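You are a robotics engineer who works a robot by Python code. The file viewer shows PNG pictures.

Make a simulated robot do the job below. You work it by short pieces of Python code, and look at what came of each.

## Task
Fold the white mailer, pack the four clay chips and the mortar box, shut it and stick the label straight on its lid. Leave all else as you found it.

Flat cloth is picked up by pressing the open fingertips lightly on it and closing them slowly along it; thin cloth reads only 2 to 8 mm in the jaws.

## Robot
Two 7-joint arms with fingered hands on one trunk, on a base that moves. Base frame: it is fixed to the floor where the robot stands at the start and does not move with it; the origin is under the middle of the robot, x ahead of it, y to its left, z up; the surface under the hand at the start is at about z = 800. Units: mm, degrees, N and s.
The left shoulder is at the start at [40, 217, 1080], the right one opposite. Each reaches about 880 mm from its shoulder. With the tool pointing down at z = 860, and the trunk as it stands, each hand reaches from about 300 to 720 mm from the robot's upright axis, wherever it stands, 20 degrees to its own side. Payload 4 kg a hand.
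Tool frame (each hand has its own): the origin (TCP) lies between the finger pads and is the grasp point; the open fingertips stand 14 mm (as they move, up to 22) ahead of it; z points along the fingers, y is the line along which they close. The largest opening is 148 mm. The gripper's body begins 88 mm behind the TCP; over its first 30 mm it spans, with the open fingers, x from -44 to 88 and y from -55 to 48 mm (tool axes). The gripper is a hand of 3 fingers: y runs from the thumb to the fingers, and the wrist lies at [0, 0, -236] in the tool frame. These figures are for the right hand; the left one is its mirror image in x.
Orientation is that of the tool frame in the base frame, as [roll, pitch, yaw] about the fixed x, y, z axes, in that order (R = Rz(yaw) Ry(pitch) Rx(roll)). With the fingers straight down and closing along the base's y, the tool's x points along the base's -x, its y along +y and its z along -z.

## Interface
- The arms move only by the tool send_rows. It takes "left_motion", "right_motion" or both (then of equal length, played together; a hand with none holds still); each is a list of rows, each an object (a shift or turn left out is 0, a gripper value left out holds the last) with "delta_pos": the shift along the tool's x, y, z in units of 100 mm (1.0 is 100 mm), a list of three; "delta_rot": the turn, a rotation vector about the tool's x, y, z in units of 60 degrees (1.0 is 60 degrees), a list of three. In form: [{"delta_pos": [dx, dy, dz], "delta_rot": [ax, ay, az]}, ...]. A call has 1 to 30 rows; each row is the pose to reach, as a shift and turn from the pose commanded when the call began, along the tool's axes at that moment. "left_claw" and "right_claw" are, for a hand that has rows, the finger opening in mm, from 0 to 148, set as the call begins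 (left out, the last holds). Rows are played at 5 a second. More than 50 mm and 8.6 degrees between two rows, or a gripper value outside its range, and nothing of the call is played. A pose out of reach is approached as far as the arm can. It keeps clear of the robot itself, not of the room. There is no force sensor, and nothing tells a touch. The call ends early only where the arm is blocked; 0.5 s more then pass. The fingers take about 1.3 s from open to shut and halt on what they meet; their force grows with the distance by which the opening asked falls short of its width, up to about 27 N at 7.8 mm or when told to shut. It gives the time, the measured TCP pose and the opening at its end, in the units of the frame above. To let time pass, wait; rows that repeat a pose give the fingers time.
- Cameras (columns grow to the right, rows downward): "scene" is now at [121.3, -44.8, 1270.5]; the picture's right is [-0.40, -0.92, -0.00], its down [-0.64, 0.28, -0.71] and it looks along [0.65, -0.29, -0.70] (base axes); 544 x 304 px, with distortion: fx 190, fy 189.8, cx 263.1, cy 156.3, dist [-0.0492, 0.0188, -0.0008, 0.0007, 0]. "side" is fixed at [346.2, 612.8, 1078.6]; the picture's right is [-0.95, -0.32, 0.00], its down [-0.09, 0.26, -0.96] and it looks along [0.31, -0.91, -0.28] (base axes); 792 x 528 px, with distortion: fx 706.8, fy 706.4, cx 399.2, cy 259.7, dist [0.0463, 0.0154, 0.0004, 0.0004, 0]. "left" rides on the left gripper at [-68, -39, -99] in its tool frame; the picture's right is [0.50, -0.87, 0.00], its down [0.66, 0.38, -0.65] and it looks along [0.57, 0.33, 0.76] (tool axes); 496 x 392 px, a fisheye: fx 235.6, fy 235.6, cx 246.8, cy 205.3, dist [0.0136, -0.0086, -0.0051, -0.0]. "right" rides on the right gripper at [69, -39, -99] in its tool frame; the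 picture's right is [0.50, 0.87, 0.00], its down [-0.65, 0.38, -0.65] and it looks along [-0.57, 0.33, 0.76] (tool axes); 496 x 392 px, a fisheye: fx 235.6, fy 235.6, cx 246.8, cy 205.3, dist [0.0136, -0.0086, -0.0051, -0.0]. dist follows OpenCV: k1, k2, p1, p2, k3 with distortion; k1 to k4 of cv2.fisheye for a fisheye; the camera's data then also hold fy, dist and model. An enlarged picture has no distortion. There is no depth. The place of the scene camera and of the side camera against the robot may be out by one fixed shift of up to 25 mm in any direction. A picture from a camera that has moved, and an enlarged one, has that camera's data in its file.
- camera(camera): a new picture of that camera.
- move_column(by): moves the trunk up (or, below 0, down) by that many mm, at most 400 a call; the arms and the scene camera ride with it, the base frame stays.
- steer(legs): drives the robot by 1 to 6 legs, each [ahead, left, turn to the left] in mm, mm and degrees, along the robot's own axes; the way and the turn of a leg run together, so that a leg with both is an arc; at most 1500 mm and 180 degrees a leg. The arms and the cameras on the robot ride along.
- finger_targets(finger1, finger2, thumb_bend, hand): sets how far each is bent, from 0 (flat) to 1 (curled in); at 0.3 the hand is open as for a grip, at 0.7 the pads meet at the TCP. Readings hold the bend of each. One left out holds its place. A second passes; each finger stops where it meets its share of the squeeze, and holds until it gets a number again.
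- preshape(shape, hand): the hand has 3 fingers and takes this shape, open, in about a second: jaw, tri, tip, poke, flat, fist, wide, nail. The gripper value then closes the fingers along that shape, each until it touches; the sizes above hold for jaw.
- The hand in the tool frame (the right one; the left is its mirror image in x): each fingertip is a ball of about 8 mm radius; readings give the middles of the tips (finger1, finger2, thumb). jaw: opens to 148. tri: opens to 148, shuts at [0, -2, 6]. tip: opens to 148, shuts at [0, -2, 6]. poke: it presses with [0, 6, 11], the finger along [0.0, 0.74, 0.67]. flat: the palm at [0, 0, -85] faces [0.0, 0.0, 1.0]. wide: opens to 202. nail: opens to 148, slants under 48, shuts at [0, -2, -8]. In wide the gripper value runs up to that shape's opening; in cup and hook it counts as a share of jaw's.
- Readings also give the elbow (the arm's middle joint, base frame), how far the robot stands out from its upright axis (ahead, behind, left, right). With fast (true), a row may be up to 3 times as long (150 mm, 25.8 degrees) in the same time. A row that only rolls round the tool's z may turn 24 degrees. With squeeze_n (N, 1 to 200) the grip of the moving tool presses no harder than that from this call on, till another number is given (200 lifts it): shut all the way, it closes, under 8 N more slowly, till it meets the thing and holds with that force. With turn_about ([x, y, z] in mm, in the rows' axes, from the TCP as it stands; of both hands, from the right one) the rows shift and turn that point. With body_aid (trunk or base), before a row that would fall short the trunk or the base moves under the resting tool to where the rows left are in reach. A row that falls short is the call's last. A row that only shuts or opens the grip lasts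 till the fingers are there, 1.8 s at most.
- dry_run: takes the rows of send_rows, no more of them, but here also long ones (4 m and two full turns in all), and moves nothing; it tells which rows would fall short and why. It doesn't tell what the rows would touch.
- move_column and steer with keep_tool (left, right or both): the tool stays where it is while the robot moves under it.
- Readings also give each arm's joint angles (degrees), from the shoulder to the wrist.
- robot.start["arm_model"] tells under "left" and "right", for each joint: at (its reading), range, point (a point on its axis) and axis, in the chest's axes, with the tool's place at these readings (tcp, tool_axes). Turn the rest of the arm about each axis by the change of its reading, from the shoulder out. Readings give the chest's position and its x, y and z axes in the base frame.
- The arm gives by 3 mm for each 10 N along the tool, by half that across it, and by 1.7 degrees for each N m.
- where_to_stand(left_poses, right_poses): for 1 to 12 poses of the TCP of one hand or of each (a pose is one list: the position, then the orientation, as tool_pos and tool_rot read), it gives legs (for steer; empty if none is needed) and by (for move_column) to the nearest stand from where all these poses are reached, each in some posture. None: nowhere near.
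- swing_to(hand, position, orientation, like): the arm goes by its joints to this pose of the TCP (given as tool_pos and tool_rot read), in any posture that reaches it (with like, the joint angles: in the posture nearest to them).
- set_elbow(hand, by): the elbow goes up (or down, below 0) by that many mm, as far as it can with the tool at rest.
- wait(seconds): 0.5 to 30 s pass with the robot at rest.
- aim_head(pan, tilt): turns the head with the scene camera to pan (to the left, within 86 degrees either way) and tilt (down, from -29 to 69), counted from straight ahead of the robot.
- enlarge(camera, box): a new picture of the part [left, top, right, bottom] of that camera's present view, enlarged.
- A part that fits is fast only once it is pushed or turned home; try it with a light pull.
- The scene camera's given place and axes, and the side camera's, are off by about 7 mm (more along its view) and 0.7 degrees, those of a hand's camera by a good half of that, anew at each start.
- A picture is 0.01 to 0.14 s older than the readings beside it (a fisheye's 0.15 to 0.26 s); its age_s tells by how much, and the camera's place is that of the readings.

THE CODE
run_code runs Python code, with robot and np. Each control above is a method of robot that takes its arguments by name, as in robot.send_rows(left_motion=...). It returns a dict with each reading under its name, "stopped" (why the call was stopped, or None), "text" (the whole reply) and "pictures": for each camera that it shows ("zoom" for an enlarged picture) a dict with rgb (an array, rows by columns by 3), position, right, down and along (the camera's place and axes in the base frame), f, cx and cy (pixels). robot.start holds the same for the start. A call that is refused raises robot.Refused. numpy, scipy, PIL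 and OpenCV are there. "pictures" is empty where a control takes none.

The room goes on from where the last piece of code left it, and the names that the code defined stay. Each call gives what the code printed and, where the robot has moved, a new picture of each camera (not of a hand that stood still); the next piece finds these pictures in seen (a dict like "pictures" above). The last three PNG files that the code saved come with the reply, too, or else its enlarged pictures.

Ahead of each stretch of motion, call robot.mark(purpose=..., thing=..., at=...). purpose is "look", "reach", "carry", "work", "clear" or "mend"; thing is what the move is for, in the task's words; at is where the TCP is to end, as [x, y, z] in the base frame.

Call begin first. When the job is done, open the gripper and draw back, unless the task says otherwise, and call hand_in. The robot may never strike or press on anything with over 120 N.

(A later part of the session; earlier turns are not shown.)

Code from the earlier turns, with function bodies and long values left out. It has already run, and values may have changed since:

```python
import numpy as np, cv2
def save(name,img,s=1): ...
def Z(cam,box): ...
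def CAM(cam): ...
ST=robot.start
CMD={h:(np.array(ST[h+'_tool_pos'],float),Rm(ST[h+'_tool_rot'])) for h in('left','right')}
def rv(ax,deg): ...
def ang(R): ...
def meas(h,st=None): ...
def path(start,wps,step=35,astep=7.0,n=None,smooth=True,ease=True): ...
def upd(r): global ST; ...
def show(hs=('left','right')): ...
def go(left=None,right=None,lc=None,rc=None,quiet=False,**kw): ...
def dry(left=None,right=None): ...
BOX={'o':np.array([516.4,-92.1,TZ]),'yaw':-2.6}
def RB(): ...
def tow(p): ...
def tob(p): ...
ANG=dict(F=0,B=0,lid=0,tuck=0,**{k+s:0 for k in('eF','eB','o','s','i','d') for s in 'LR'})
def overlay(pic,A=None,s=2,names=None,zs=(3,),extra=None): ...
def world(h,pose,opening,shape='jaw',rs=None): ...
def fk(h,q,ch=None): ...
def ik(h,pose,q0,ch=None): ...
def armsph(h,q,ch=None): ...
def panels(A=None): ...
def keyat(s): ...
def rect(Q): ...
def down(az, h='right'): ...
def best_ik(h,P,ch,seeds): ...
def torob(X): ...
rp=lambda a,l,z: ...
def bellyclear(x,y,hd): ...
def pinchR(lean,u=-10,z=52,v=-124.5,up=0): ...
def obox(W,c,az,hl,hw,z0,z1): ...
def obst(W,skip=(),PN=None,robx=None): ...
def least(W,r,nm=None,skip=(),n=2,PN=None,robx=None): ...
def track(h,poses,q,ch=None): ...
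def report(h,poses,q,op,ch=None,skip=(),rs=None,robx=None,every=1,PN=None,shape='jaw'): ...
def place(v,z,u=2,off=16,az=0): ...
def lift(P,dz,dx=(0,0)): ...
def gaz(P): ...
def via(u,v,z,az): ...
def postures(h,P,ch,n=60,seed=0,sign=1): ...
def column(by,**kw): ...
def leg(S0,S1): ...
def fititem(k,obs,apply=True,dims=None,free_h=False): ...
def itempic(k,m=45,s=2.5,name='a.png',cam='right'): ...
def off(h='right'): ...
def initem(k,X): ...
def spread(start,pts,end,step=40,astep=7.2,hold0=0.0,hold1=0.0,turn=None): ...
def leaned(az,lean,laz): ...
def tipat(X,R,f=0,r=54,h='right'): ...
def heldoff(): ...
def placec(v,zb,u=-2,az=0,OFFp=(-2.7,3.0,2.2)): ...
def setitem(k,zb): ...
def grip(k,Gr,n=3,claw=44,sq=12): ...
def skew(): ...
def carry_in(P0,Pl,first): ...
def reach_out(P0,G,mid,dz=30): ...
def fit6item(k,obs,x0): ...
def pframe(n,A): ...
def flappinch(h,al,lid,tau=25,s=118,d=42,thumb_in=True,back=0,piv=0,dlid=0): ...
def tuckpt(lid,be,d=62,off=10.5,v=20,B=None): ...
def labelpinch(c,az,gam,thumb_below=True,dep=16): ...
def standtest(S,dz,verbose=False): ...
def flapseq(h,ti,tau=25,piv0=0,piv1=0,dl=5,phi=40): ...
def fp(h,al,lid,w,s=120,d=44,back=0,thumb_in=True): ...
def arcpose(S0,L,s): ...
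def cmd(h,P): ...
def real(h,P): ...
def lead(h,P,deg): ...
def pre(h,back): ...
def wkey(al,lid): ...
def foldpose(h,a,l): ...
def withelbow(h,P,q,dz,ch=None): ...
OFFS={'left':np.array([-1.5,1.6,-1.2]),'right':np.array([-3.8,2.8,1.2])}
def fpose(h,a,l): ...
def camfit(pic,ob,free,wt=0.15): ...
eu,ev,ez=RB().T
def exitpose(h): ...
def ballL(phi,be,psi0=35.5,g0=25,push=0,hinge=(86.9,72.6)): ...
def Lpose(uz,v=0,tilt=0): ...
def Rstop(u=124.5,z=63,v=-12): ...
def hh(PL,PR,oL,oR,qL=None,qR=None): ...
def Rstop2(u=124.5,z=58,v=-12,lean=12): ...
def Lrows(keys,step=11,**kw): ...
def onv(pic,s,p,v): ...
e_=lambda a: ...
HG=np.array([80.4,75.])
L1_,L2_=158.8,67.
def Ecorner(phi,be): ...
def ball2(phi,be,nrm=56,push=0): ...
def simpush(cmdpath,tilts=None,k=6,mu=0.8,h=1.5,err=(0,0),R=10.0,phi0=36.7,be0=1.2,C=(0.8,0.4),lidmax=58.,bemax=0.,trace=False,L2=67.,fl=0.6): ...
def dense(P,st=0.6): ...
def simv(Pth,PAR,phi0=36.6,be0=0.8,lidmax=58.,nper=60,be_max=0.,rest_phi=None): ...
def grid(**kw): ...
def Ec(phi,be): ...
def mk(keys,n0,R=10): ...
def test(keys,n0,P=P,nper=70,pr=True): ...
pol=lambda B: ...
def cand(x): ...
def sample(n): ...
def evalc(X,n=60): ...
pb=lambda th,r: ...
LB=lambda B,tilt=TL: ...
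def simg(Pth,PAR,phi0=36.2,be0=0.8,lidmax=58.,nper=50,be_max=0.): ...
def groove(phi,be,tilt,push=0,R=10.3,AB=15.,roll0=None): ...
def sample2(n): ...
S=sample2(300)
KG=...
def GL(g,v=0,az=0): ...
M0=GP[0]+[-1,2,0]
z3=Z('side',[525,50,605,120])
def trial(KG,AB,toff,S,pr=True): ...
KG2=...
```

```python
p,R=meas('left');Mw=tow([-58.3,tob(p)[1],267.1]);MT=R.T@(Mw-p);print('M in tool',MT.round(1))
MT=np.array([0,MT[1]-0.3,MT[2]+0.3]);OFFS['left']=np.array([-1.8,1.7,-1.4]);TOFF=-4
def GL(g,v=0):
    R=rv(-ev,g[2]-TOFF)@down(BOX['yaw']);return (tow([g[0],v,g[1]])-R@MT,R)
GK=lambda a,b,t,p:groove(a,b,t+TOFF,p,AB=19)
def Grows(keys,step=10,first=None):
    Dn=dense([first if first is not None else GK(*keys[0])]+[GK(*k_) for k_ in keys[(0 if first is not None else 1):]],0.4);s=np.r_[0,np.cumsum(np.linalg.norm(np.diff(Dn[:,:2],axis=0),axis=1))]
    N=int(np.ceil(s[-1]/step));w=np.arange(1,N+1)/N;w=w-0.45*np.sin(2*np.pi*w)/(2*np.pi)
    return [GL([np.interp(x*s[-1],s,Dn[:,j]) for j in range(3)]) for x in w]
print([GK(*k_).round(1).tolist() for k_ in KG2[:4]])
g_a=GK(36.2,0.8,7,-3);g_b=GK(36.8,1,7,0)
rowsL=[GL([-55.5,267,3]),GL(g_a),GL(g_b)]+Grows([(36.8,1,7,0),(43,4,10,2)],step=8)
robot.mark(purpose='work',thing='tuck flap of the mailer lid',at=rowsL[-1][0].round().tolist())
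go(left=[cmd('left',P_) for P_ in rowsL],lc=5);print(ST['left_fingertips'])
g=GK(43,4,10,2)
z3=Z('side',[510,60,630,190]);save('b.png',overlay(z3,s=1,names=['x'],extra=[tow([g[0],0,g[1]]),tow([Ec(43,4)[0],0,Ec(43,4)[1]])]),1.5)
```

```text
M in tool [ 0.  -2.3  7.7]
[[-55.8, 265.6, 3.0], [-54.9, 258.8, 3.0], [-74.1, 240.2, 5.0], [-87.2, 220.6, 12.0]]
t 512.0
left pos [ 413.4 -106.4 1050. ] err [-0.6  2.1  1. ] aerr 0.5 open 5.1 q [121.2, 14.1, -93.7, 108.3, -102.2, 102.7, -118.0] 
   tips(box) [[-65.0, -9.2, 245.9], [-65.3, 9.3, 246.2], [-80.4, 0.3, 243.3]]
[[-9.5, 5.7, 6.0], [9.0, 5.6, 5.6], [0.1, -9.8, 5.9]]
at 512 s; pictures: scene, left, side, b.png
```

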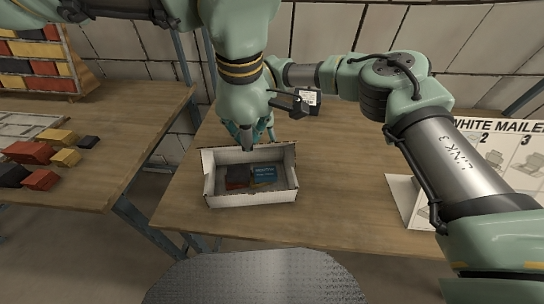

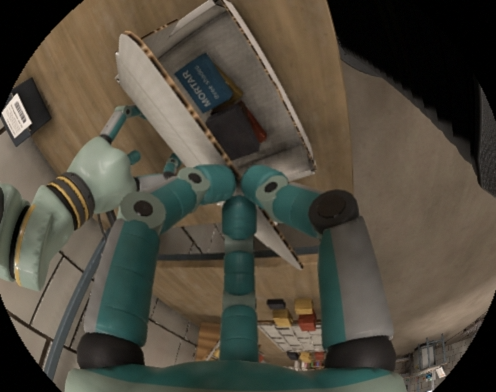

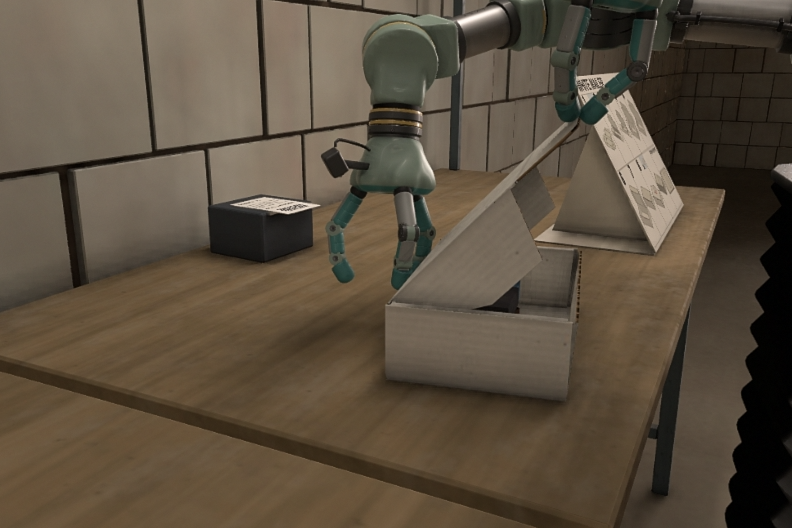

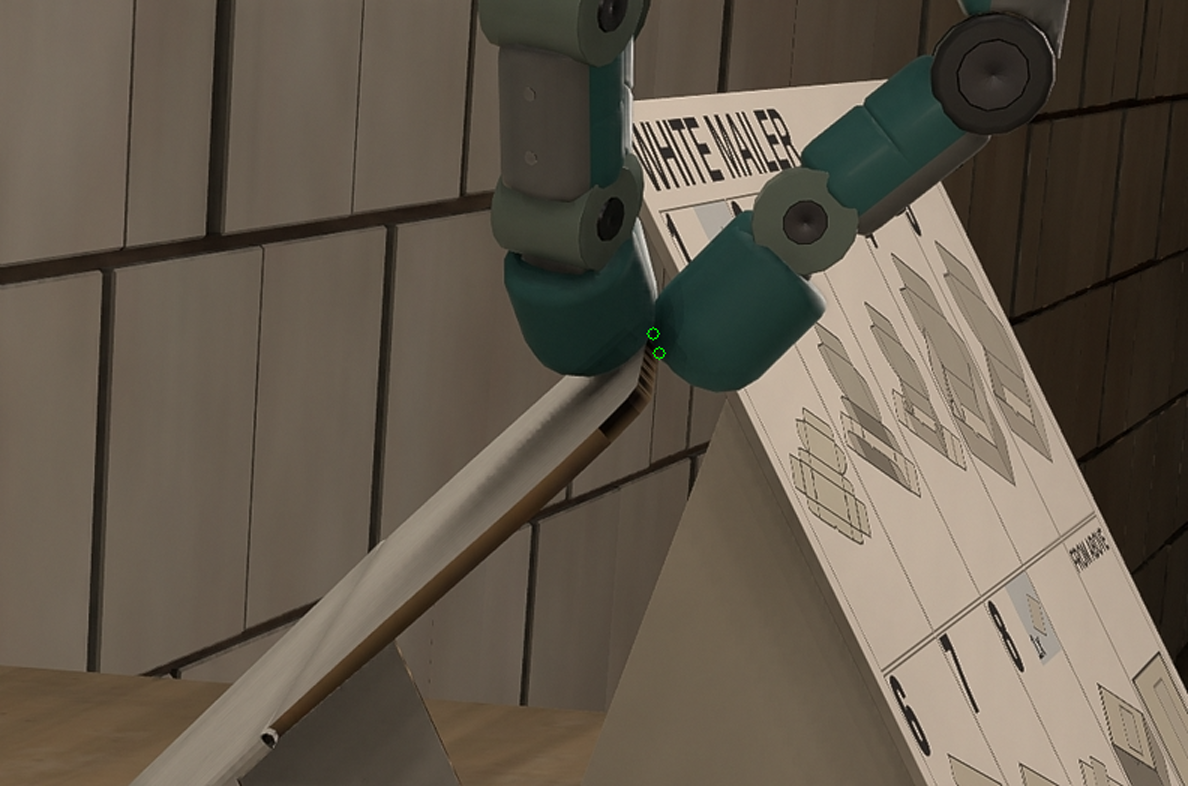

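```python
def state(pic,s,pH,pE,vE=90,hinge=None):
    H=onv(pic,s,pH,114);E=onv(pic,s,pE,vE);hg=HG if hinge is None else hinge
    ph=np.degrees(np.arctan2(hg[0]-H[0],H[1]-hg[1]));d=E-H;ps=np.degrees(np.arctan2(-d[0],d[1]))%360+np.degrees(1.25/66)
    print('H',H.round(1),'E',E.round(1),'L1 %.1f L2 %.1f phi %.1f beta %.1f'%(np.linalg.norm(H-hg),np.linalg.norm(d),ph,ps-ph));return ph,ps-ph
state(z3,1.5,(268,738),(639,386))
OFFS['left']=np.array([-1.2,1.7,-0.4])
rowsL=Grows([(43,4,10,2),(44,18,17,4.5),(44.5,32,26,5),(45,42,31,4.5)],step=8)
robot.mark(purpose='work',thing='tuck flap of the mailer lid',at=rowsL[-1][0].round().tolist())
go(left=[cmd('left',P_) for P_ in rowsL]);print(ST['left_fingertips']);show(['right'])
g=GK(45,42,31,4.5)
z3=Z('side',[500,110,640,240]);save('b.png',overlay(z3,s=1,names=['x'],extra=[tow([g[0],0,g[1]]),tow([Ec(45,42)[0],0,Ec(45,42)[1]])]),1.5)
```

```text
H [-28.  191.6] E [-74.2 239.6] L1 159.1 L2 66.7 phi 42.9 beta 2.1
t 514.0
left pos [ 384.9 -109.4 1001.9] err [-3.7  0.6 -0.8] aerr 0.4 open 5.7 q [122.7, 8.5, -98.4, 131.4, -124.8, 100.3, -86.9] 
   tips(box) [[-92.4, -10.4, 200.5], [-91.8, 7.1, 201.2], [-106.8, -1.2, 189.9]]
[[-9.5, 5.7, 6.0], [8.0, 6.6, 5.7], [-0.3, -12.1, 7.7]]
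right pos [ 606.3 -107.4  861.1] err [-3.1  3.3  1.8] aerr 0.4 open 76.2 q [99.6, 8.6, -114.8, 60.8, -82.5, 78.2, -101.7] 
   tips(box) [[166.5, -7.9, 55.6], [100.1, -51.0, 47.6], [95.2, 26.1, 64.3]]
at 514 s; pictures: scene, left, side, b.png
```

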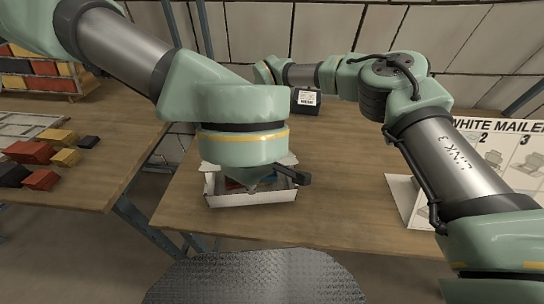

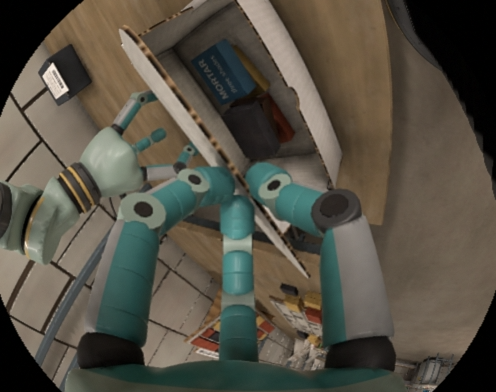

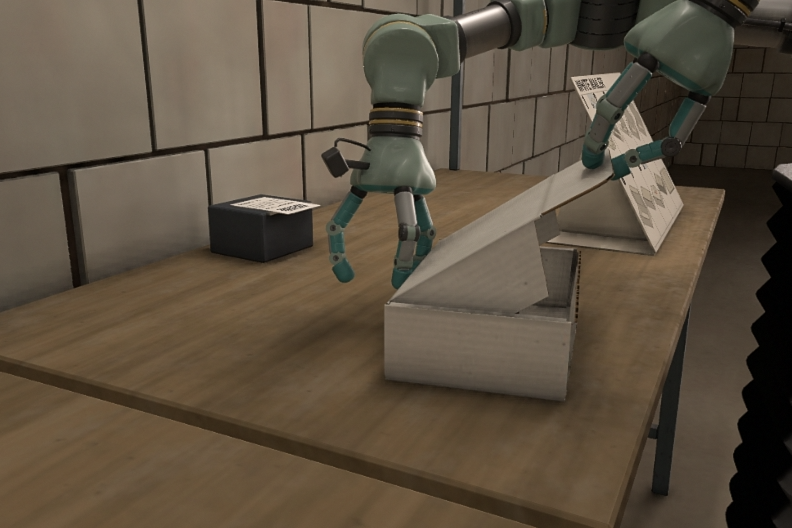

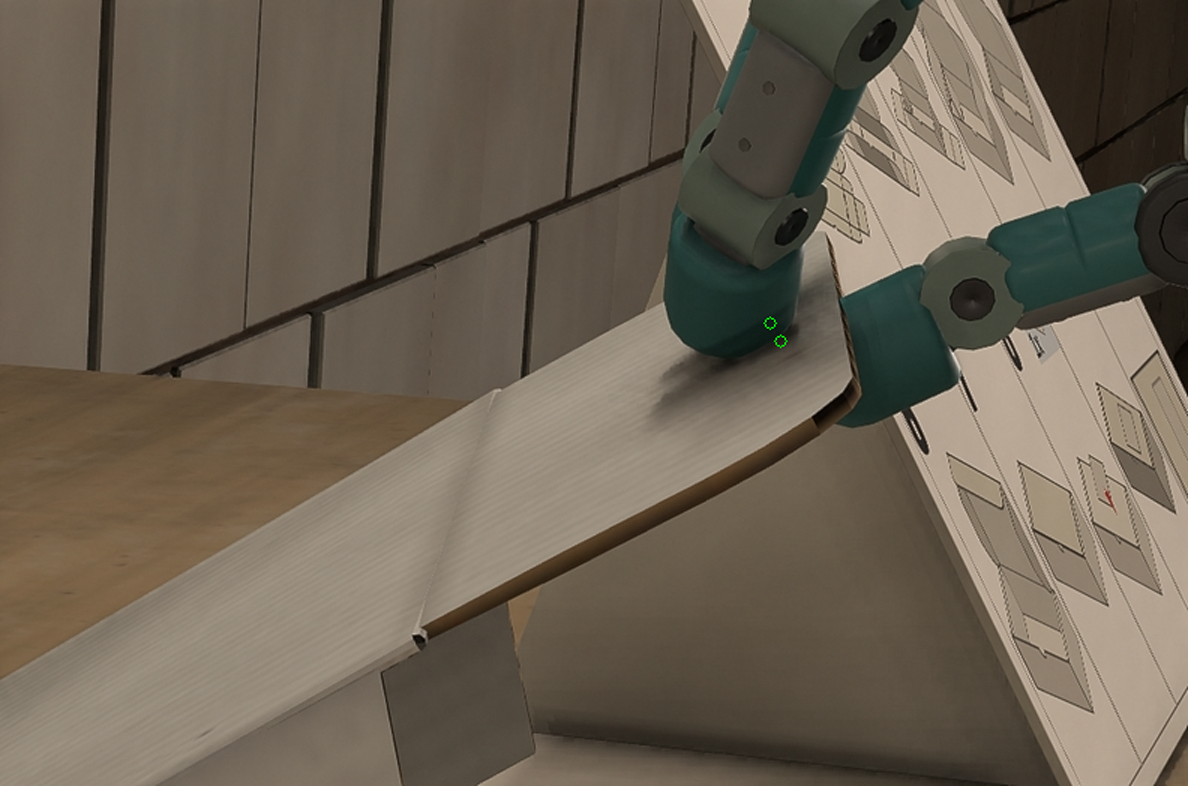

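```python
zh=Z('side',[370,260,450,330]);save('a.png',zh,1.2)
zs=Z('side',[360,130,660,410]);save('b.png',overlay(zs,s=1,names=['oL','F'],zs=(0,)),1.5)
state(z3,1.5,(418,639),(856,378))
def tpinch(phi,be,d=52,v=50,yaw=65,lead=0):
    ps=phi+be;X=HG+L1_*e_(phi)+d*e_(ps);t3=lambda a:RB()@np.array([e_(a)[0],0,e_(a)[1]])
    y=t3(ps+lead-90);z=-(np.cos(np.radians(yaw))*t3(ps+lead)+np.sin(np.radians(yaw))*ev);R=np.stack([np.cross(y,z),y,z],1)
    return (tow([X[0],v,X[1]])-R@np.array([0,-3.3,6.]),R)
ANG.update(B=90);qL=np.array(ST['left_joint angles']);qR=np.array(ST['right_joint angles']);P0=real('left',CMD['left'])
for yaw,v in ((55,50),(70,50),(70,80),(85,70)):
    A_=tpinch(38,0,52,v,yaw);tr=path(P0,[A_]);q=track('left',tr,qL)[-1][0];print('yaw',yaw,'v',v,len(tr))
    for be in range(0,101,10):
        P_=tpinch(38,be,52,v,yaw);q,e=ik('left',P_,q)
        if be%20==0:
            W,r,nm=world('left',P_,3);PN=panels({'lid':38,'tuck':be});Wa,ra=armsph('left',q)
            print('  ',be,q.round().astype(int),round(e),'elb',fk('left',q)[2][3].round(),least(W,r,nm,('tuck',),3,PN=PN),'| arm',least(Wa,ra,None,(),2,PN=PN))
```

```text
H [-50.4 164. ] E [-106.9  200.1] L1 158.2 L2 67.1 phi 55.8 beta 2.8
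yaw 55 v 50 10
   0 [  97   57  -89  134 -112   37 -120] 0 elb [ 235.  396. 1135.] lid:f1_2=38 dL:f1_1=51 F:f2_2=149 | arm belly=129 tuck=138
   20 [  82   59  -81  144 -149   39 -112] 1 elb [ 224.  404. 1082.] lid:f1_2=38 dL:f1_1=52 F:f2_1=124 | arm belly=129 tuck=138
   40 [  52   58  -61  144 -164   33 -130] 12 elb [191. 400. 984.] lid:f1_2=37 dL:f1_1=51 belly:cam=65 | arm other=102 belly=129
   60 [  21   47  -38  143 -164   29 -163] 0 elb [132. 356. 871.] lid:f1_2=36 belly:cam=39 dL:f2_1=40 | arm belly=82 other=88
   80 [  17   46  -41  132 -164    0 -172] 3 elb [114. 349. 857.] dL:f2_0=21 F:palm=34 oL:palm=35 | arm other=71 table=72
   100 [  21   44  -46  115 -164  -30 -172] 14 elb [134. 337. 853.] oL:palm=-2 sL:palm=-1 F:palm=0 | arm table=4 other=37
yaw 70 v 50 12
   0 [  80   59  -77  127  -76   28 -160] 0 elb [ 224.  404. 1077.] lid:f1_2=32 dL:f1_1=39 F:f2_1=144 | arm belly=129 tuck=132
   20 [  76   62  -80  133  -96   16 -159] 0 elb [ 207.  412. 1063.] lid:f1_2=32 dL:f1_1=40 F:f2_1=118 | arm belly=129 tuck=132
   40 [  61   62  -72  135 -118    9 -160] 0 elb [ 190.  412. 1020.] lid:f1_2=32 dL:f1_1=41 belly:cam=82 | arm other=105 belly=129
   60 [  52   61  -71  133 -130   -2 -170] 0 elb [179. 408. 989.] dL:f2_0=28 lid:f1_2=31 belly:cam=64 | arm other=69 belly=129
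   80 [  46   58  -70  126 -146  -15 -172] 0 elb [177. 398. 963.] dL:f2_0=6 lid:f1_2=30 F:cam=41 | arm other=34 table=86
   100 [  40   53  -65  117 -160  -29 -172] 0 elb [178. 379. 930.] dL:f2_0=-8 F:cam=-4 oL:cam=-3 | arm other=3 table=47
yaw 70 v 80 12
   0 [  77   63  -73  126  -67   32 -172] 0 elb [ 199.  418. 1073.] lid:f1_2=32 dL:f1_1=38 F:f2_1=144 | arm belly=129 tuck=160
   20 [  56   63  -55  133  -90   28 -172] 4 elb [ 177.  418. 1018.] lid:f1_2=32 dL:f1_1=39 F:f2_1=118 | arm belly=129 other=131
   40 [  88   67 -105  134 -109   -9 -158] 0 elb [ 179.  429. 1092.] lid:f1_2=32 dL:f1_1=38 F:f2_1=91 | arm other=113 belly=129
   60 [  68   67  -91  132 -119  -15 -172] 0 elb [ 170.  427. 1041.] dL:f2_1=24 lid:f1_2=31 F:f2_0=67 | arm other=71 belly=129
   80 [  51   63  -77  125 -140  -23 -172] 0 elb [165. 416. 993.] dL:f2_1=-1 lid:f1_2=30 other:wrist=42 | arm other=29 table=87
   100 [  41   58  -67  115 -156  -35 -172] 0 elb [166. 396. 950.] dL:f2_1=-10 oL:cam=20 other:wrist=20 | arm other=-6 table=48
yaw 85 v 70 15
   0 [  38   42  -22  122  -90   63 -172] 20 elb [212. 339. 904.] lid:f1_1=23 dL:f1_1=28 other:wrist=131 | arm other=39 belly=125
   20 [  49   58  -48  133  -90   30 -172] 40 elb [188. 401. 982.] lid:f1_1=24 dL:f1_1=29 F:f2_1=112 | arm other=101 belly=129
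   40 [ 103   58 -127  121 -132  -37 -119] 0 elb [ 226.  403. 1139.] lid:f1_1=24 dL:f1_1=30 iL:f2_1=88 | arm other=94 belly=129
   60 [  95   59 -121  120 -135  -37 -140] 0 elb [ 224.  405. 1111.] dL:f2_1=15 lid:f1_1=24 iL:f2_1=69 | arm other=72 belly=129
   80 [  88   58 -115  117 -138  -40 -158] 0 elb [ 227.  403. 1085.] dL:f2_1=-9 lid:f1_1=23 F:cam=51 | arm other=50 table=115
   100 [  80   57 -108  112 -144  -43 -172] 0 elb [ 230.  398. 1059.] dL:f2_1=-10 lid:f1_1=22 oL:cam=33 | arm other=32 table=95
at 514 s; pictures: a.png, b.png
```

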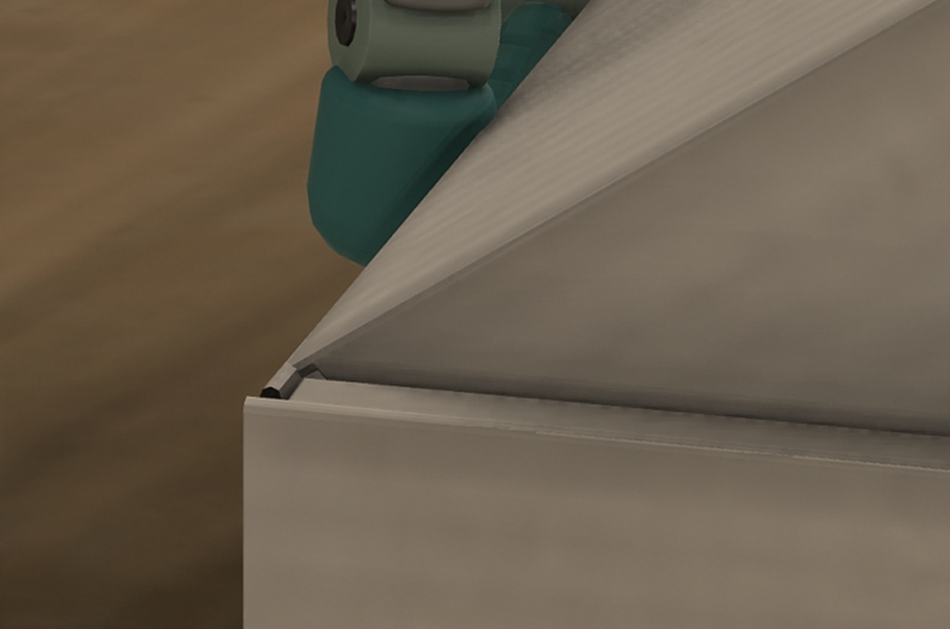

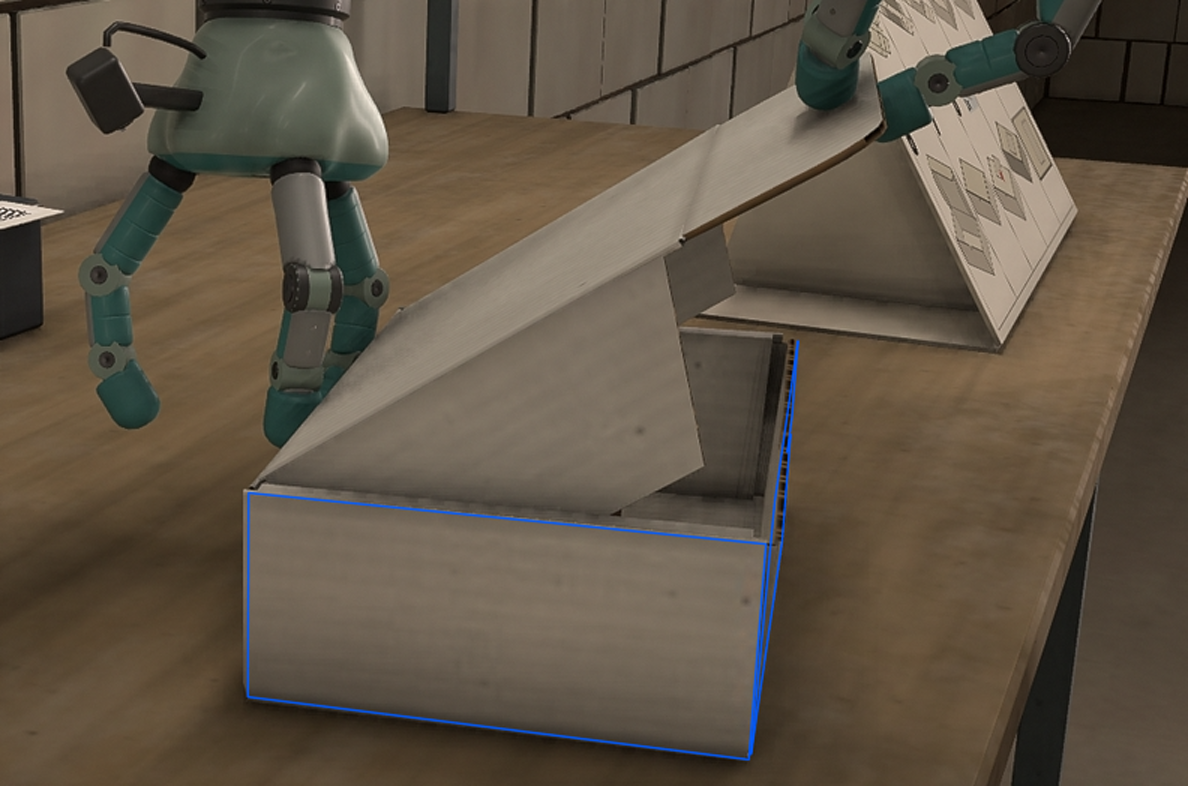

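```python
BOX['o']=BOX['o']+eu*1.3
def foldposes(yaw,v,l0,l1,d=47,ph=(38,38),bes=range(0,101,5),yaw1=None):
    return [(tpinch(np.interp(b,[0,100],ph),b,d,v,np.interp(b,[0,100],[yaw,yaw1 or yaw]),np.interp(b,[0,20,100],[l0,l0-8,l1])),np.interp(b,[0,100],ph),b) for b in bes]
for yaw,v,l0,l1 in ((40,20,10,-35),(50,20,10,-30),(50,50,10,-30),(55,20,10,-25),(60,20,10,-30),(60,50,10,-30)):
    FP=foldposes(yaw,v,l0,l1);tr=path(P0,[FP[0][0]]);q=track('left',tr,qL)[-1][0];print('yaw',yaw,'v',v,l0,l1,len(tr))
    for P_,ph,be in FP:
        q,e=ik('left',P_,q)
        if be%25==0:
            W,r,nm=world('left',P_,3);PN=panels({'lid':ph,'tuck':be});Wa,ra=armsph('left',q)
            print('  ',be,q.round().astype(int),round(e),'elb',fk('left',q)[2][3].round(),least(W,r,nm,('tuck',),3,PN=PN),'| arm',least(Wa,ra,None,('belly',),1,PN=PN))
```

```text
yaw 40 v 20 10 -35 8
   0 [ 106   44  -95  143 -151   63  -94] 0 elb [ 290.  340. 1184.] lid:tip1=37 dL:f1_1=73 dR:tip0=133 | arm tuck=130
   25 [  85   46  -80  144 -161   67 -114] 29 elb [ 292.  349. 1089.] lid:tip1=36 dL:f1_1=70 belly:cam=109 | arm tuck=111
   50 [  28   27  -29  144 -164   73 -172] 41 elb [199. 258. 827.] lid:f1_2=33 belly:cam=61 dL:f1_1=66 | arm other=62
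   75 [  18   33  -31  144 -164   48 -172] 35 elb [138. 288. 816.] belly:wrist=19 lid:f1_2=30 dL:f1_1=57 | arm other=96
   100 [  13   35  -35  134 -164   19 -172] 37 elb [111. 294. 811.] belly:wrist=-1 lid:f1_2=26 F:f2_0=33 | arm table=76
yaw 50 v 20 10 -30 9
   0 [  99   50  -93  140 -145   46  -99] 0 elb [ 269.  368. 1148.] lid:f1_2=36 dL:f1_1=64 dR:tip0=134 | arm tuck=118
   25 [  83   51  -84  144 -164   49 -108] 12 elb [ 264.  375. 1079.] lid:f1_2=34 dL:f1_1=62 belly:cam=108 | arm tuck=110
   50 [  38   43  -46  144 -164   52 -149] 19 elb [207. 338. 899.] lid:f1_2=31 dL:f1_1=58 belly:cam=60 | arm other=50
   75 [  20   36  -35  143 -164   42 -172] 9 elb [144. 301. 827.] lid:f1_2=27 belly:cam=40 dL:palm=48 | arm other=90
   100 [  18   39  -41  132 -164   13 -172] 15 elb [129. 315. 832.] dL:palm=23 lid:f1_2=23 F:palm=28 | arm table=72
yaw 50 v 50 10 -30 9
   0 [ 101   56  -94  140 -138   41 -105] 0 elb [ 240.  392. 1147.] lid:f1_2=36 dL:f1_1=54 F:f2_1=142 | arm tuck=137
   25 [  82   58  -83  144 -157   42 -111] 12 elb [ 230.  400. 1080.] lid:f1_2=34 dL:f1_1=51 belly:cam=108 | arm tuck=131
   50 [  43   54  -52  144 -164   40 -138] 19 elb [187. 384. 946.] lid:f1_2=31 dL:f1_1=47 belly:cam=60 | arm other=83
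   75 [  16   40  -32  144 -164   39 -170] 3 elb [124. 322. 836.] lid:f1_2=27 dL:f2_1=38 belly:cam=39 | arm other=98
   100 [  14   42  -36  134 -164   13 -172] 6 elb [107. 329. 837.] lid:f1_2=23 dL:f2_0=24 F:palm=29 | arm table=79
yaw 55 v 20 10 -25 10
   0 [  97   52  -93  138 -140   36 -102] 0 elb [ 260.  378. 1136.] lid:f1_2=35 dL:f1_1=61 dR:tip0=135 | arm tuck=113
   25 [  79   53  -82  144 -164   44 -108] 3 elb [ 254.  381. 1065.] lid:f1_2=33 dL:f1_1=58 belly:cam=108 | arm tuck=111
   50 [  41   46  -50  144 -164   45 -146] 7 elb [205. 353. 916.] lid:f1_2=30 dL:f1_1=55 belly:cam=60 | arm other=57
   75 [  22   39  -39  141 -164   35 -170] 0 elb [149. 319. 843.] lid:f1_2=26 dL:palm=39 belly:cam=44 | arm other=82
   100 [  21   41  -45  130 -164    6 -172] 6 elb [140. 327. 847.] dL:palm=14 lid:f1_2=22 F:palm=23 | arm table=65
yaw 60 v 20 10 -30 11
   0 [  96   54  -94  135 -134   27 -107] 0 elb [ 253.  384. 1129.] lid:f1_2=34 dL:f1_0=57 dR:tip2=135 | arm tuck=109
   25 [  81   55  -86  141 -162   33 -105] 0 elb [ 245.  389. 1072.] lid:f1_2=31 dL:f1_0=54 belly:cam=110 | arm tuck=109
   50 [  50   52  -61  143 -164   37 -134] 0 elb [214. 375. 960.] lid:f1_2=27 dL:f1_0=50 belly:cam=65 | arm other=73
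   75 [  33   47  -50  139 -164   26 -155] 0 elb [176. 357. 897.] lid:f1_2=23 dL:palm=34 belly:cam=48 | arm other=62
   100 [  28   45  -50  131 -164    9 -165] 0 elb [159. 346. 874.] dL:palm=10 lid:f1_2=19 F:palm=29 | arm other=56
yaw 60 v 50 10 -30 11
   0 [  99   59  -99  135 -122   21 -116] 0 elb [ 225.  404. 1136.] lid:f1_2=34 dL:f1_1=47 F:f2_1=138 | arm tuck=133
   25 [  81   61  -86  141 -153   26 -110] 0 elb [ 214.  410. 1077.] lid:f1_2=31 dL:f1_1=44 belly:cam=111 | arm tuck=132
   50 [  54   59  -65  142 -164   27 -127] 0 elb [190. 404. 992.] lid:f1_2=27 dL:f1_1=39 belly:cam=67 | arm other=104
   75 [  34   55  -52  138 -164   19 -148] 0 elb [158. 386. 925.] lid:f1_2=23 dL:f2_0=30 belly:cam=50 | arm other=72
   100 [  27   51  -49  130 -164    3 -160] 0 elb [143. 371. 895.] dL:f2_0=14 lid:f1_2=19 oL:palm=32 | arm other=50
at 514 s; pictures: none, as the robot has not moved
```

```python
for yaw,v,l0,l1 in ((66,50,5,-30),(70,45,5,-30),(75,45,5,-30),(70,45,10,-35)):
    FP=foldposes(yaw,v,l0,l1);tr=path(P0,[FP[0][0]]);q=track('left',tr,qL)[-1][0];print('yaw',yaw,'v',v,l0,l1,len(tr))
    for P_,ph,be in FP:
        q,e=ik('left',P_,q)
        if be%25==0:
            W,r,nm=world('left',P_,3);PN=panels({'lid':ph,'tuck':be});Wa,ra=armsph('left',q)
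            print('  ',be,q.round().astype(int),round(e),'elb',fk('left',q)[2][3].round(),least(W,r,nm,('tuck',),3,PN=PN),'| arm',least(Wa,ra,None,('belly',),1,PN=PN))
    rr=dry(left=[cmd('left',P_) for P_ in tr[:-1]+[f[0] for f in FP[::1]][:30-len(tr)+1]])
print(rr.keys())
```

```text
yaw 66 v 50 5 -30 12
   0 [  90   60  -89  130  -88   21 -148] 0 elb [ 224.  406. 1108.] lid:f1_2=31 dL:f1_1=41 F:f2_1=139 | arm tuck=131
   25 [  78   62  -83  136 -121   17 -134] 0 elb [ 209.  412. 1070.] lid:f1_2=27 dL:f1_1=37 F:f2_1=113 | arm tuck=131
   50 [  60   61  -72  137 -145   15 -135] 0 elb [ 192.  410. 1016.] lid:f1_2=24 dL:f1_1=33 belly:cam=78 | arm other=106
   75 [  46   59  -65  134 -158    7 -141] 0 elb [175. 402. 970.] lid:f1_1=20 dL:f2_0=25 F:f2_0=58 | arm other=68
   100 [  38   55  -60  127 -164   -5 -151] 0 elb [166. 388. 934.] dL:f2_0=8 lid:f1_1=15 oL:palm=35 | arm other=35
every row is in reach
left fingertips at the last pose, as now bent (base frame): [[418.0, -60.0, 977.0], [433.0, -52.0, 980.0], [430.0, -56.0, 961.0]]
yaw 70 v 45 5 -30 12
   0 [  82   59  -82  127  -77   23 -162] 0 elb [ 226.  403. 1082.] lid:f1_2=29 dL:f1_1=39 F:f2_1=136 | arm tuck=126
   25 [  79   61  -85  133  -98   12 -155] 0 elb [ 213.  410. 1069.] lid:f1_2=26 dL:f1_1=35 F:f2_1=111 | arm tuck=125
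   50 [  64   61  -76  134 -121    9 -154] 0 elb [ 199.  409. 1024.] lid:f1_1=22 dL:f1_1=31 belly:cam=82 | arm other=101
   75 [  55   59  -74  131 -132    0 -162] 0 elb [189. 404. 992.] lid:f1_1=17 dL:f2_0=24 F:f2_0=58 | arm other=66
   100 [  51   57  -75  125 -139  -12 -169] 0 elb [191. 395. 973.] dL:f2_0=6 lid:f1_1=12 F:palm=36 | arm other=34
every row is in reach
left fingertips at the last pose, as now bent (base frame): [[419.0, -65.0, 977.0], [434.0, -58.0, 980.0], [430.0, -61.0, 961.0]]
yaw 75 v 45 5 -30 13
   0 [  59   54  -53  124  -80   39 -172] 0 elb [ 225.  385. 1001.] lid:f1_1=28 dL:f1_0=35 F:f2_1=134 | arm other=98
   25 [  60   58  -62  131  -90   24 -172] 7 elb [ 208.  399. 1009.] lid:f1_1=23 dL:f1_0=31 F:f2_1=109 | arm other=105
   50 [  93   59 -113  130 -110  -15 -150] 0 elb [ 224.  405. 1105.] lid:f1_1=18 dL:f1_0=27 F:f2_1=82 | arm other=111
   75 [  82   59 -108  127 -113  -20 -168] 0 elb [ 223.  403. 1070.] lid:f1_1=13 dL:f2_0=18 F:f2_0=59 | arm other=78
   100 [  72   57  -99  121 -126  -25 -172] 0 elb [ 223.  397. 1033.] dL:f2_0=1 lid:f1_1=7 F:cam=37 | arm other=43
every row is in reach
left fingertips at the last pose, as now bent (base frame): [[416.0, -64.0, 981.0], [432.0, -59.0, 983.0], [427.0, -61.0, 964.0]]
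yaw 70 v 45 10 -35 12
   0 [  85   59  -87  128  -78   17 -164] 0 elb [ 224.  405. 1091.] lid:f1_2=31 dL:f1_1=42 F:f2_1=133 | arm tuck=126
   25 [  79   61  -86  133 -106   10 -152] 0 elb [ 212.  410. 1069.] lid:f1_2=27 dL:f1_1=38 F:f2_1=109 | arm tuck=125
   50 [  64   61  -77  134 -124    8 -153] 0 elb [ 198.  409. 1023.] lid:f1_1=22 dL:f1_1=32 belly:cam=81 | arm other=100
   75 [  55   60  -74  131 -133    1 -159] 0 elb [190. 404. 995.] lid:f1_1=16 dL:f1_0=24 F:f2_0=58 | arm other=68
   100 [  52   58  -75  126 -139   -9 -165] 0 elb [192. 397. 977.] dL:f2_0=8 lid:f1_1=9 iL:f2_0=39 | arm other=39
every row is in reach
left fingertips at the last pose, as now bent (base frame): [[419.0, -65.0, 977.0], [434.0, -58.0, 980.0], [430.0, -61.0, 961.0]]
dict_keys(['stopped', 'text', 'every row is in reach', 'left fingertips at the last pose, as now bent (base frame)', 'pictures'])
at 514 s; pictures: scene, side
```

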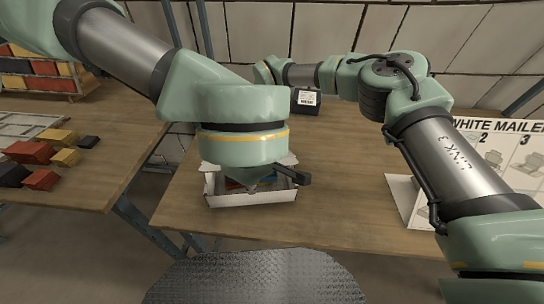

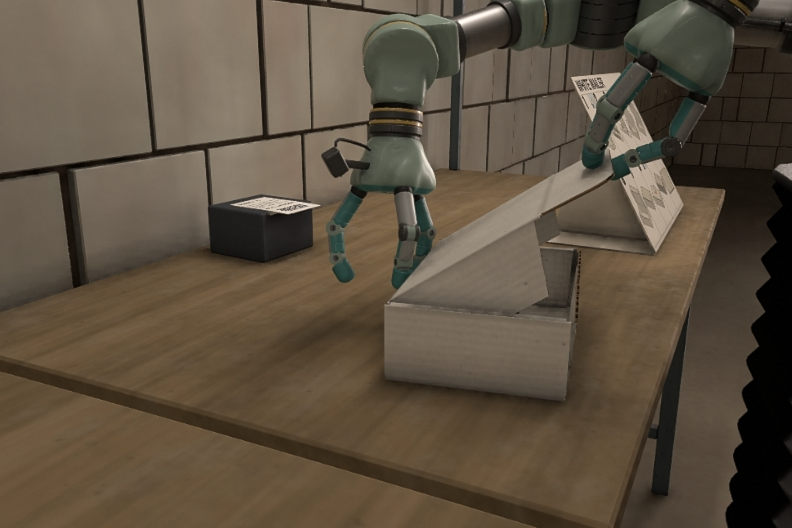

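```python
YW,VP,DP=64,45,47
P0=real('left',CMD['left']);print('now vs model',tob(tpinch(55.8,2.8,54,-1,0,-27.6)[0]).round(1),tob(P0[0]).round(1),ang(P0[1].T@tpinch(55.8,2.8,54,-1,0,-27.6)[1]))
sm=lambda x:np.clip(x,0,1)**2*(3-2*np.clip(x,0,1))
for N in range(10,24):
    TR=[]
    for i in range(1,N+1):
        t=i/N;t=t-0.25*np.sin(2*np.pi*t)/(2*np.pi)
        ph=55.8+(38-55.8)*sm(t/0.7);P_=tpinch(ph,2.8-1.5*t,54+(DP-54)*sm(t/0.5),-1+(VP+1)*sm((t-0.3)/0.7),YW*t,-27.6+(5+27.6)*min(1,t/0.8))
        TR.append((P_,ph))
    A=[P0]+[x[0] for x in TR]
    if all(np.linalg.norm(A[i+1][0]-A[i][0])<45 and ang(A[i][1].T@A[i+1][1])<8.3 for i in range(N)): break
qL=np.array(ST['left_joint angles']);qR=np.array(ST['right_joint angles'])
for (P_,ph),(q,e) in zip(TR,track('left',[x[0] for x in TR],qL)):
    W,r,nm=world('left',P_,22);PN=panels({'lid':ph,'tuck':2});keep=np.array([not(n.startswith('tip') or n.endswith('_2')) for n in nm])
    print(q.round(),round(e),hh(P_,meas('right'),22,76,q,qR),least(W[keep],r[keep],np.array(nm)[keep],(),2,PN=PN),'| tips',least(W[~keep],r[~keep],np.array(nm)[~keep],(),1,PN=PN))
FP=foldposes(YW,VP,5,-22,d=DP,bes=range(10,101,10))
dry(left=[cmd('left',x[0]) for x in TR]+[cmd('left',f[0]) for f in FP]);
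```

```text
now vs model [-97.3  -1.  199.2] [-99.1  -0.  203.1] 2.008663961165384e-14
[ 121.   11.  -99.  134. -131.   97.  -85.] 0 cam-arm 96 tuck:f1_1=19 lid:f1_1=62 | tips tuck:tip1=2
[ 120.   15.  -99.  137. -135.   94.  -85.] 0 cam-arm 106 tuck:f1_1=17 lid:f1_1=59 | tips tuck:tip1=2
[ 118.   21.  -97.  139. -137.   89.  -86.] 0 cam-arm 118 tuck:f1_1=15 lid:f1_1=54 | tips tuck:tip1=2
[ 114.   28.  -95.  139. -137.   82.  -90.] 0 f0_1-arm 117 tuck:f1_1=14 lid:f1_1=49 | tips tuck:tip1=2
[ 110.   36.  -93.  138. -135.   72.  -95.] 0 f0_2-arm 112 tuck:f1_1=13 lid:f1_1=44 | tips tuck:tip1=3
[ 106.   44.  -91.  138. -134.   60. -100.] 0 f0_2-arm 113 tuck:f1_1=13 lid:f1_1=41 | tips tuck:tip1=4
[ 101.   50.  -91.  138. -134.   49. -104.] 0 f0_2-arm 121 tuck:f1_1=13 lid:f1_1=38 | tips tuck:tip0=4
[  97.   55.  -91.  137. -130.   37. -109.] 0 tip0-arm 128 tuck:f1_1=14 lid:f1_1=36 | tips tuck:tip0=3
[  97.   58.  -94.  134. -119.   26. -118.] 0 tip1-arm 131 tuck:f1_1=14 lid:f1_1=33 | tips tuck:tip0=3
[  96.   59.  -96.  131. -101.   18. -133.] 0 tip1-arm 131 tuck:f1_1=14 lid:f1_1=30 | tips tuck:tip0=3
every row is in reach
left fingertips at the last pose, as now bent (base frame): [[423.0, -65.0, 968.0], [436.0, -57.0, 975.0], [438.0, -60.0, 956.0]]
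at 514 s; pictures: scene, side
```

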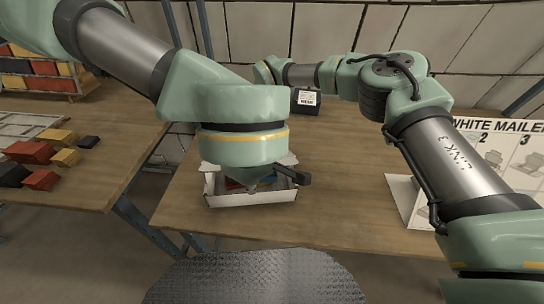

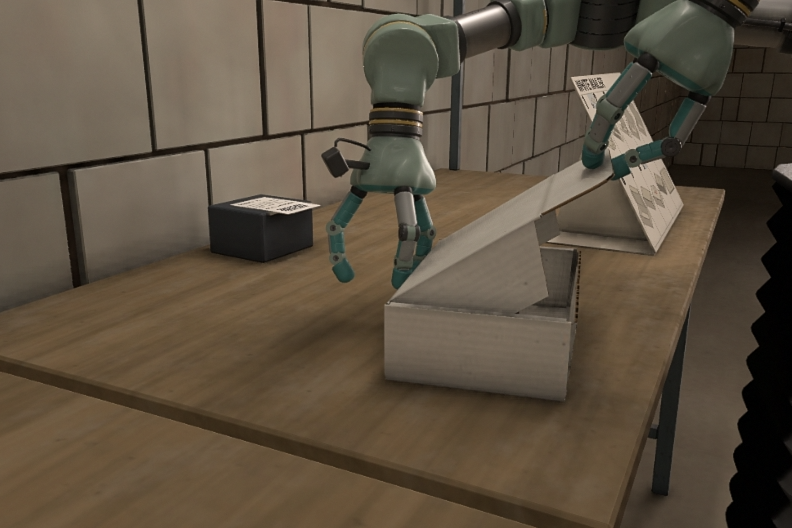

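```python
OFFS['left']=np.array([-1.8,1.5,-1.2])
robot.mark(purpose='mend',thing='tuck flap of the mailer lid',at=TR[-1][0][0].round().tolist())
go(left=[cmd('left',x[0]) for x in TR],lc=22)
zs=Z('side',[420,40,660,280]);save('a.png',overlay(zs,s=1,names=['lid','tuck'],zs=(0,),A={'lid':38,'tuck':1}),1.5)
pl=CAM('left');save('b.png',overlay(pl,s=2,names=['lid','tuck'],zs=(0,),A={'lid':38,'tuck':1}))
```

```text
t 517.4
left pos [ 436.2  -55.2 1040.3] err [-2.2  1.1 -0.8] aerr 0.4 open 23.4 q [96.2, 59.2, -96.2, 133.0, -105.6, 18.3, -128.9] 
   tips(box) [[-51.1, 38.4, 257.1], [-28.9, 51.6, 235.6], [-59.0, 44.3, 225.8]]
at 517 s; pictures: scene, left, side, a.png, b.png
```

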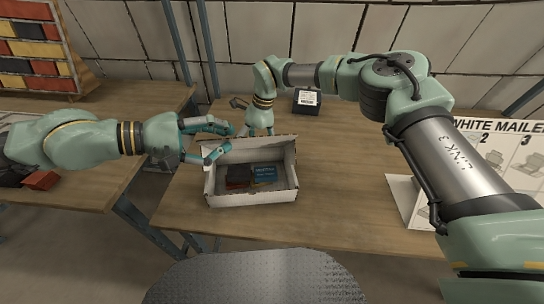

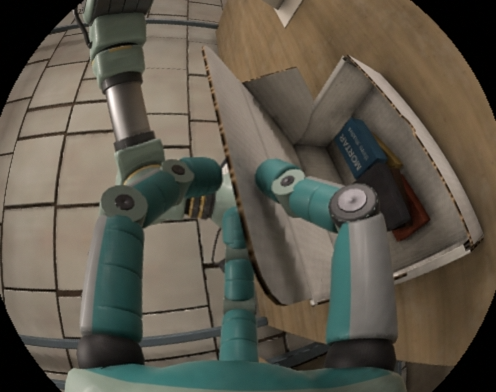

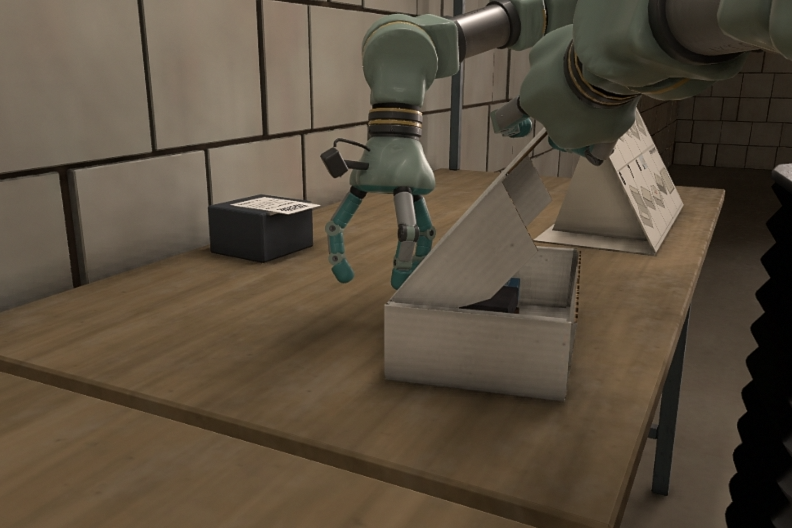

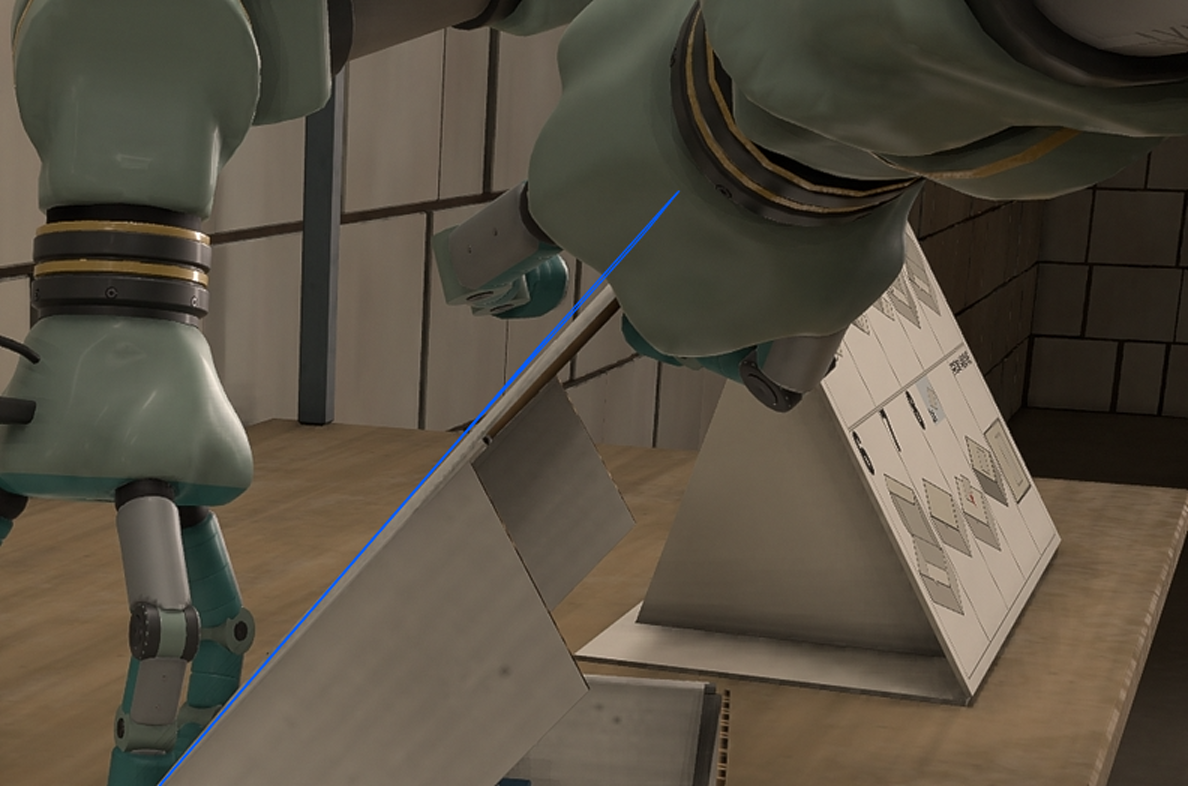

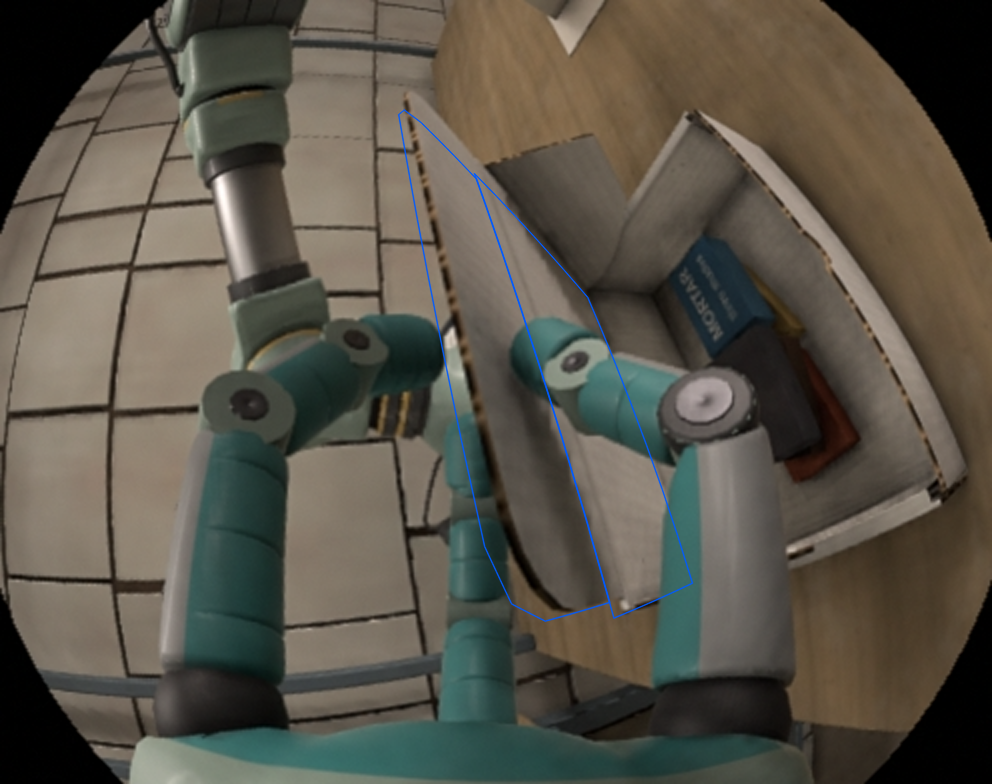

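```python
def tp2(be,ph=39,push=None):
    lead=np.interp(be,[0,12,30,100],[5,12,3,-22]);P_=tpinch(ph,be,DP,VP,YW,lead)
    X=L1_*e_(ph)+DP*e_(ph+be);X=X/np.linalg.norm(X);pu=np.interp(be,[0,15,60],[0,3,3]) if push is None else push
    return (P_[0]-RB()@np.array([X[0],0,X[1]])*pu,P_[1])
Pg=tpinch(39,1,DP,VP,YW,5)
robot.mark(purpose='work',thing='tuck flap of the mailer lid',at=tp2(45)[0].round().tolist())
go(left=[cmd('left',Pg)],lc=0,squeeze_n=22);print(ST['left_fingertips'])
assert ST['left_opening']<8
bes=[4,8.5,14,21,28,35,41,45];rowsL=[tp2(b) for b in bes];A=[Pg]+rowsL;print([round(ang(A[i][1].T@A[i+1][1]),1) for i in range(len(bes))])
go(left=[cmd('left',P_) for P_ in rowsL]);print(ST['left_fingertips']);show(['right'])
pl=CAM('left');save('b.png',overlay(pl,s=2,names=['lid','tuck'],zs=(0,),A={'lid':39,'tuck':45}))
zs=Z('side',[380,90,660,380]);save('a.png',overlay(zs,s=1,names=['lid','tuck','oL'],zs=(0,),A={'lid':39,'tuck':45}),1.5)
```

```text
t 518.1
left pos [ 433.6  -55.2 1039.8] err [-2.2  1.2  0.8] aerr 0.4 open 9.1 q [95.5, 59.4, -95.7, 133.6, -107.8, 18.4, -127.5] 
   tips(box) [[-50.5, 40.0, 250.9], [-37.3, 49.6, 236.2], [-56.5, 44.5, 230.8]]
[[-11.6, 6.6, 5.7], [10.4, 5.7, 5.7], [-0.5, -11.8, 5.9]]
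Traceback (most recent call last):
  File "code383", line 8, in <module>
    assert ST['left_opening']<8
           ^^^^^^^^^^^^^^^^^^^^
AssertionError
at 518 s; pictures: scene, left, side
```

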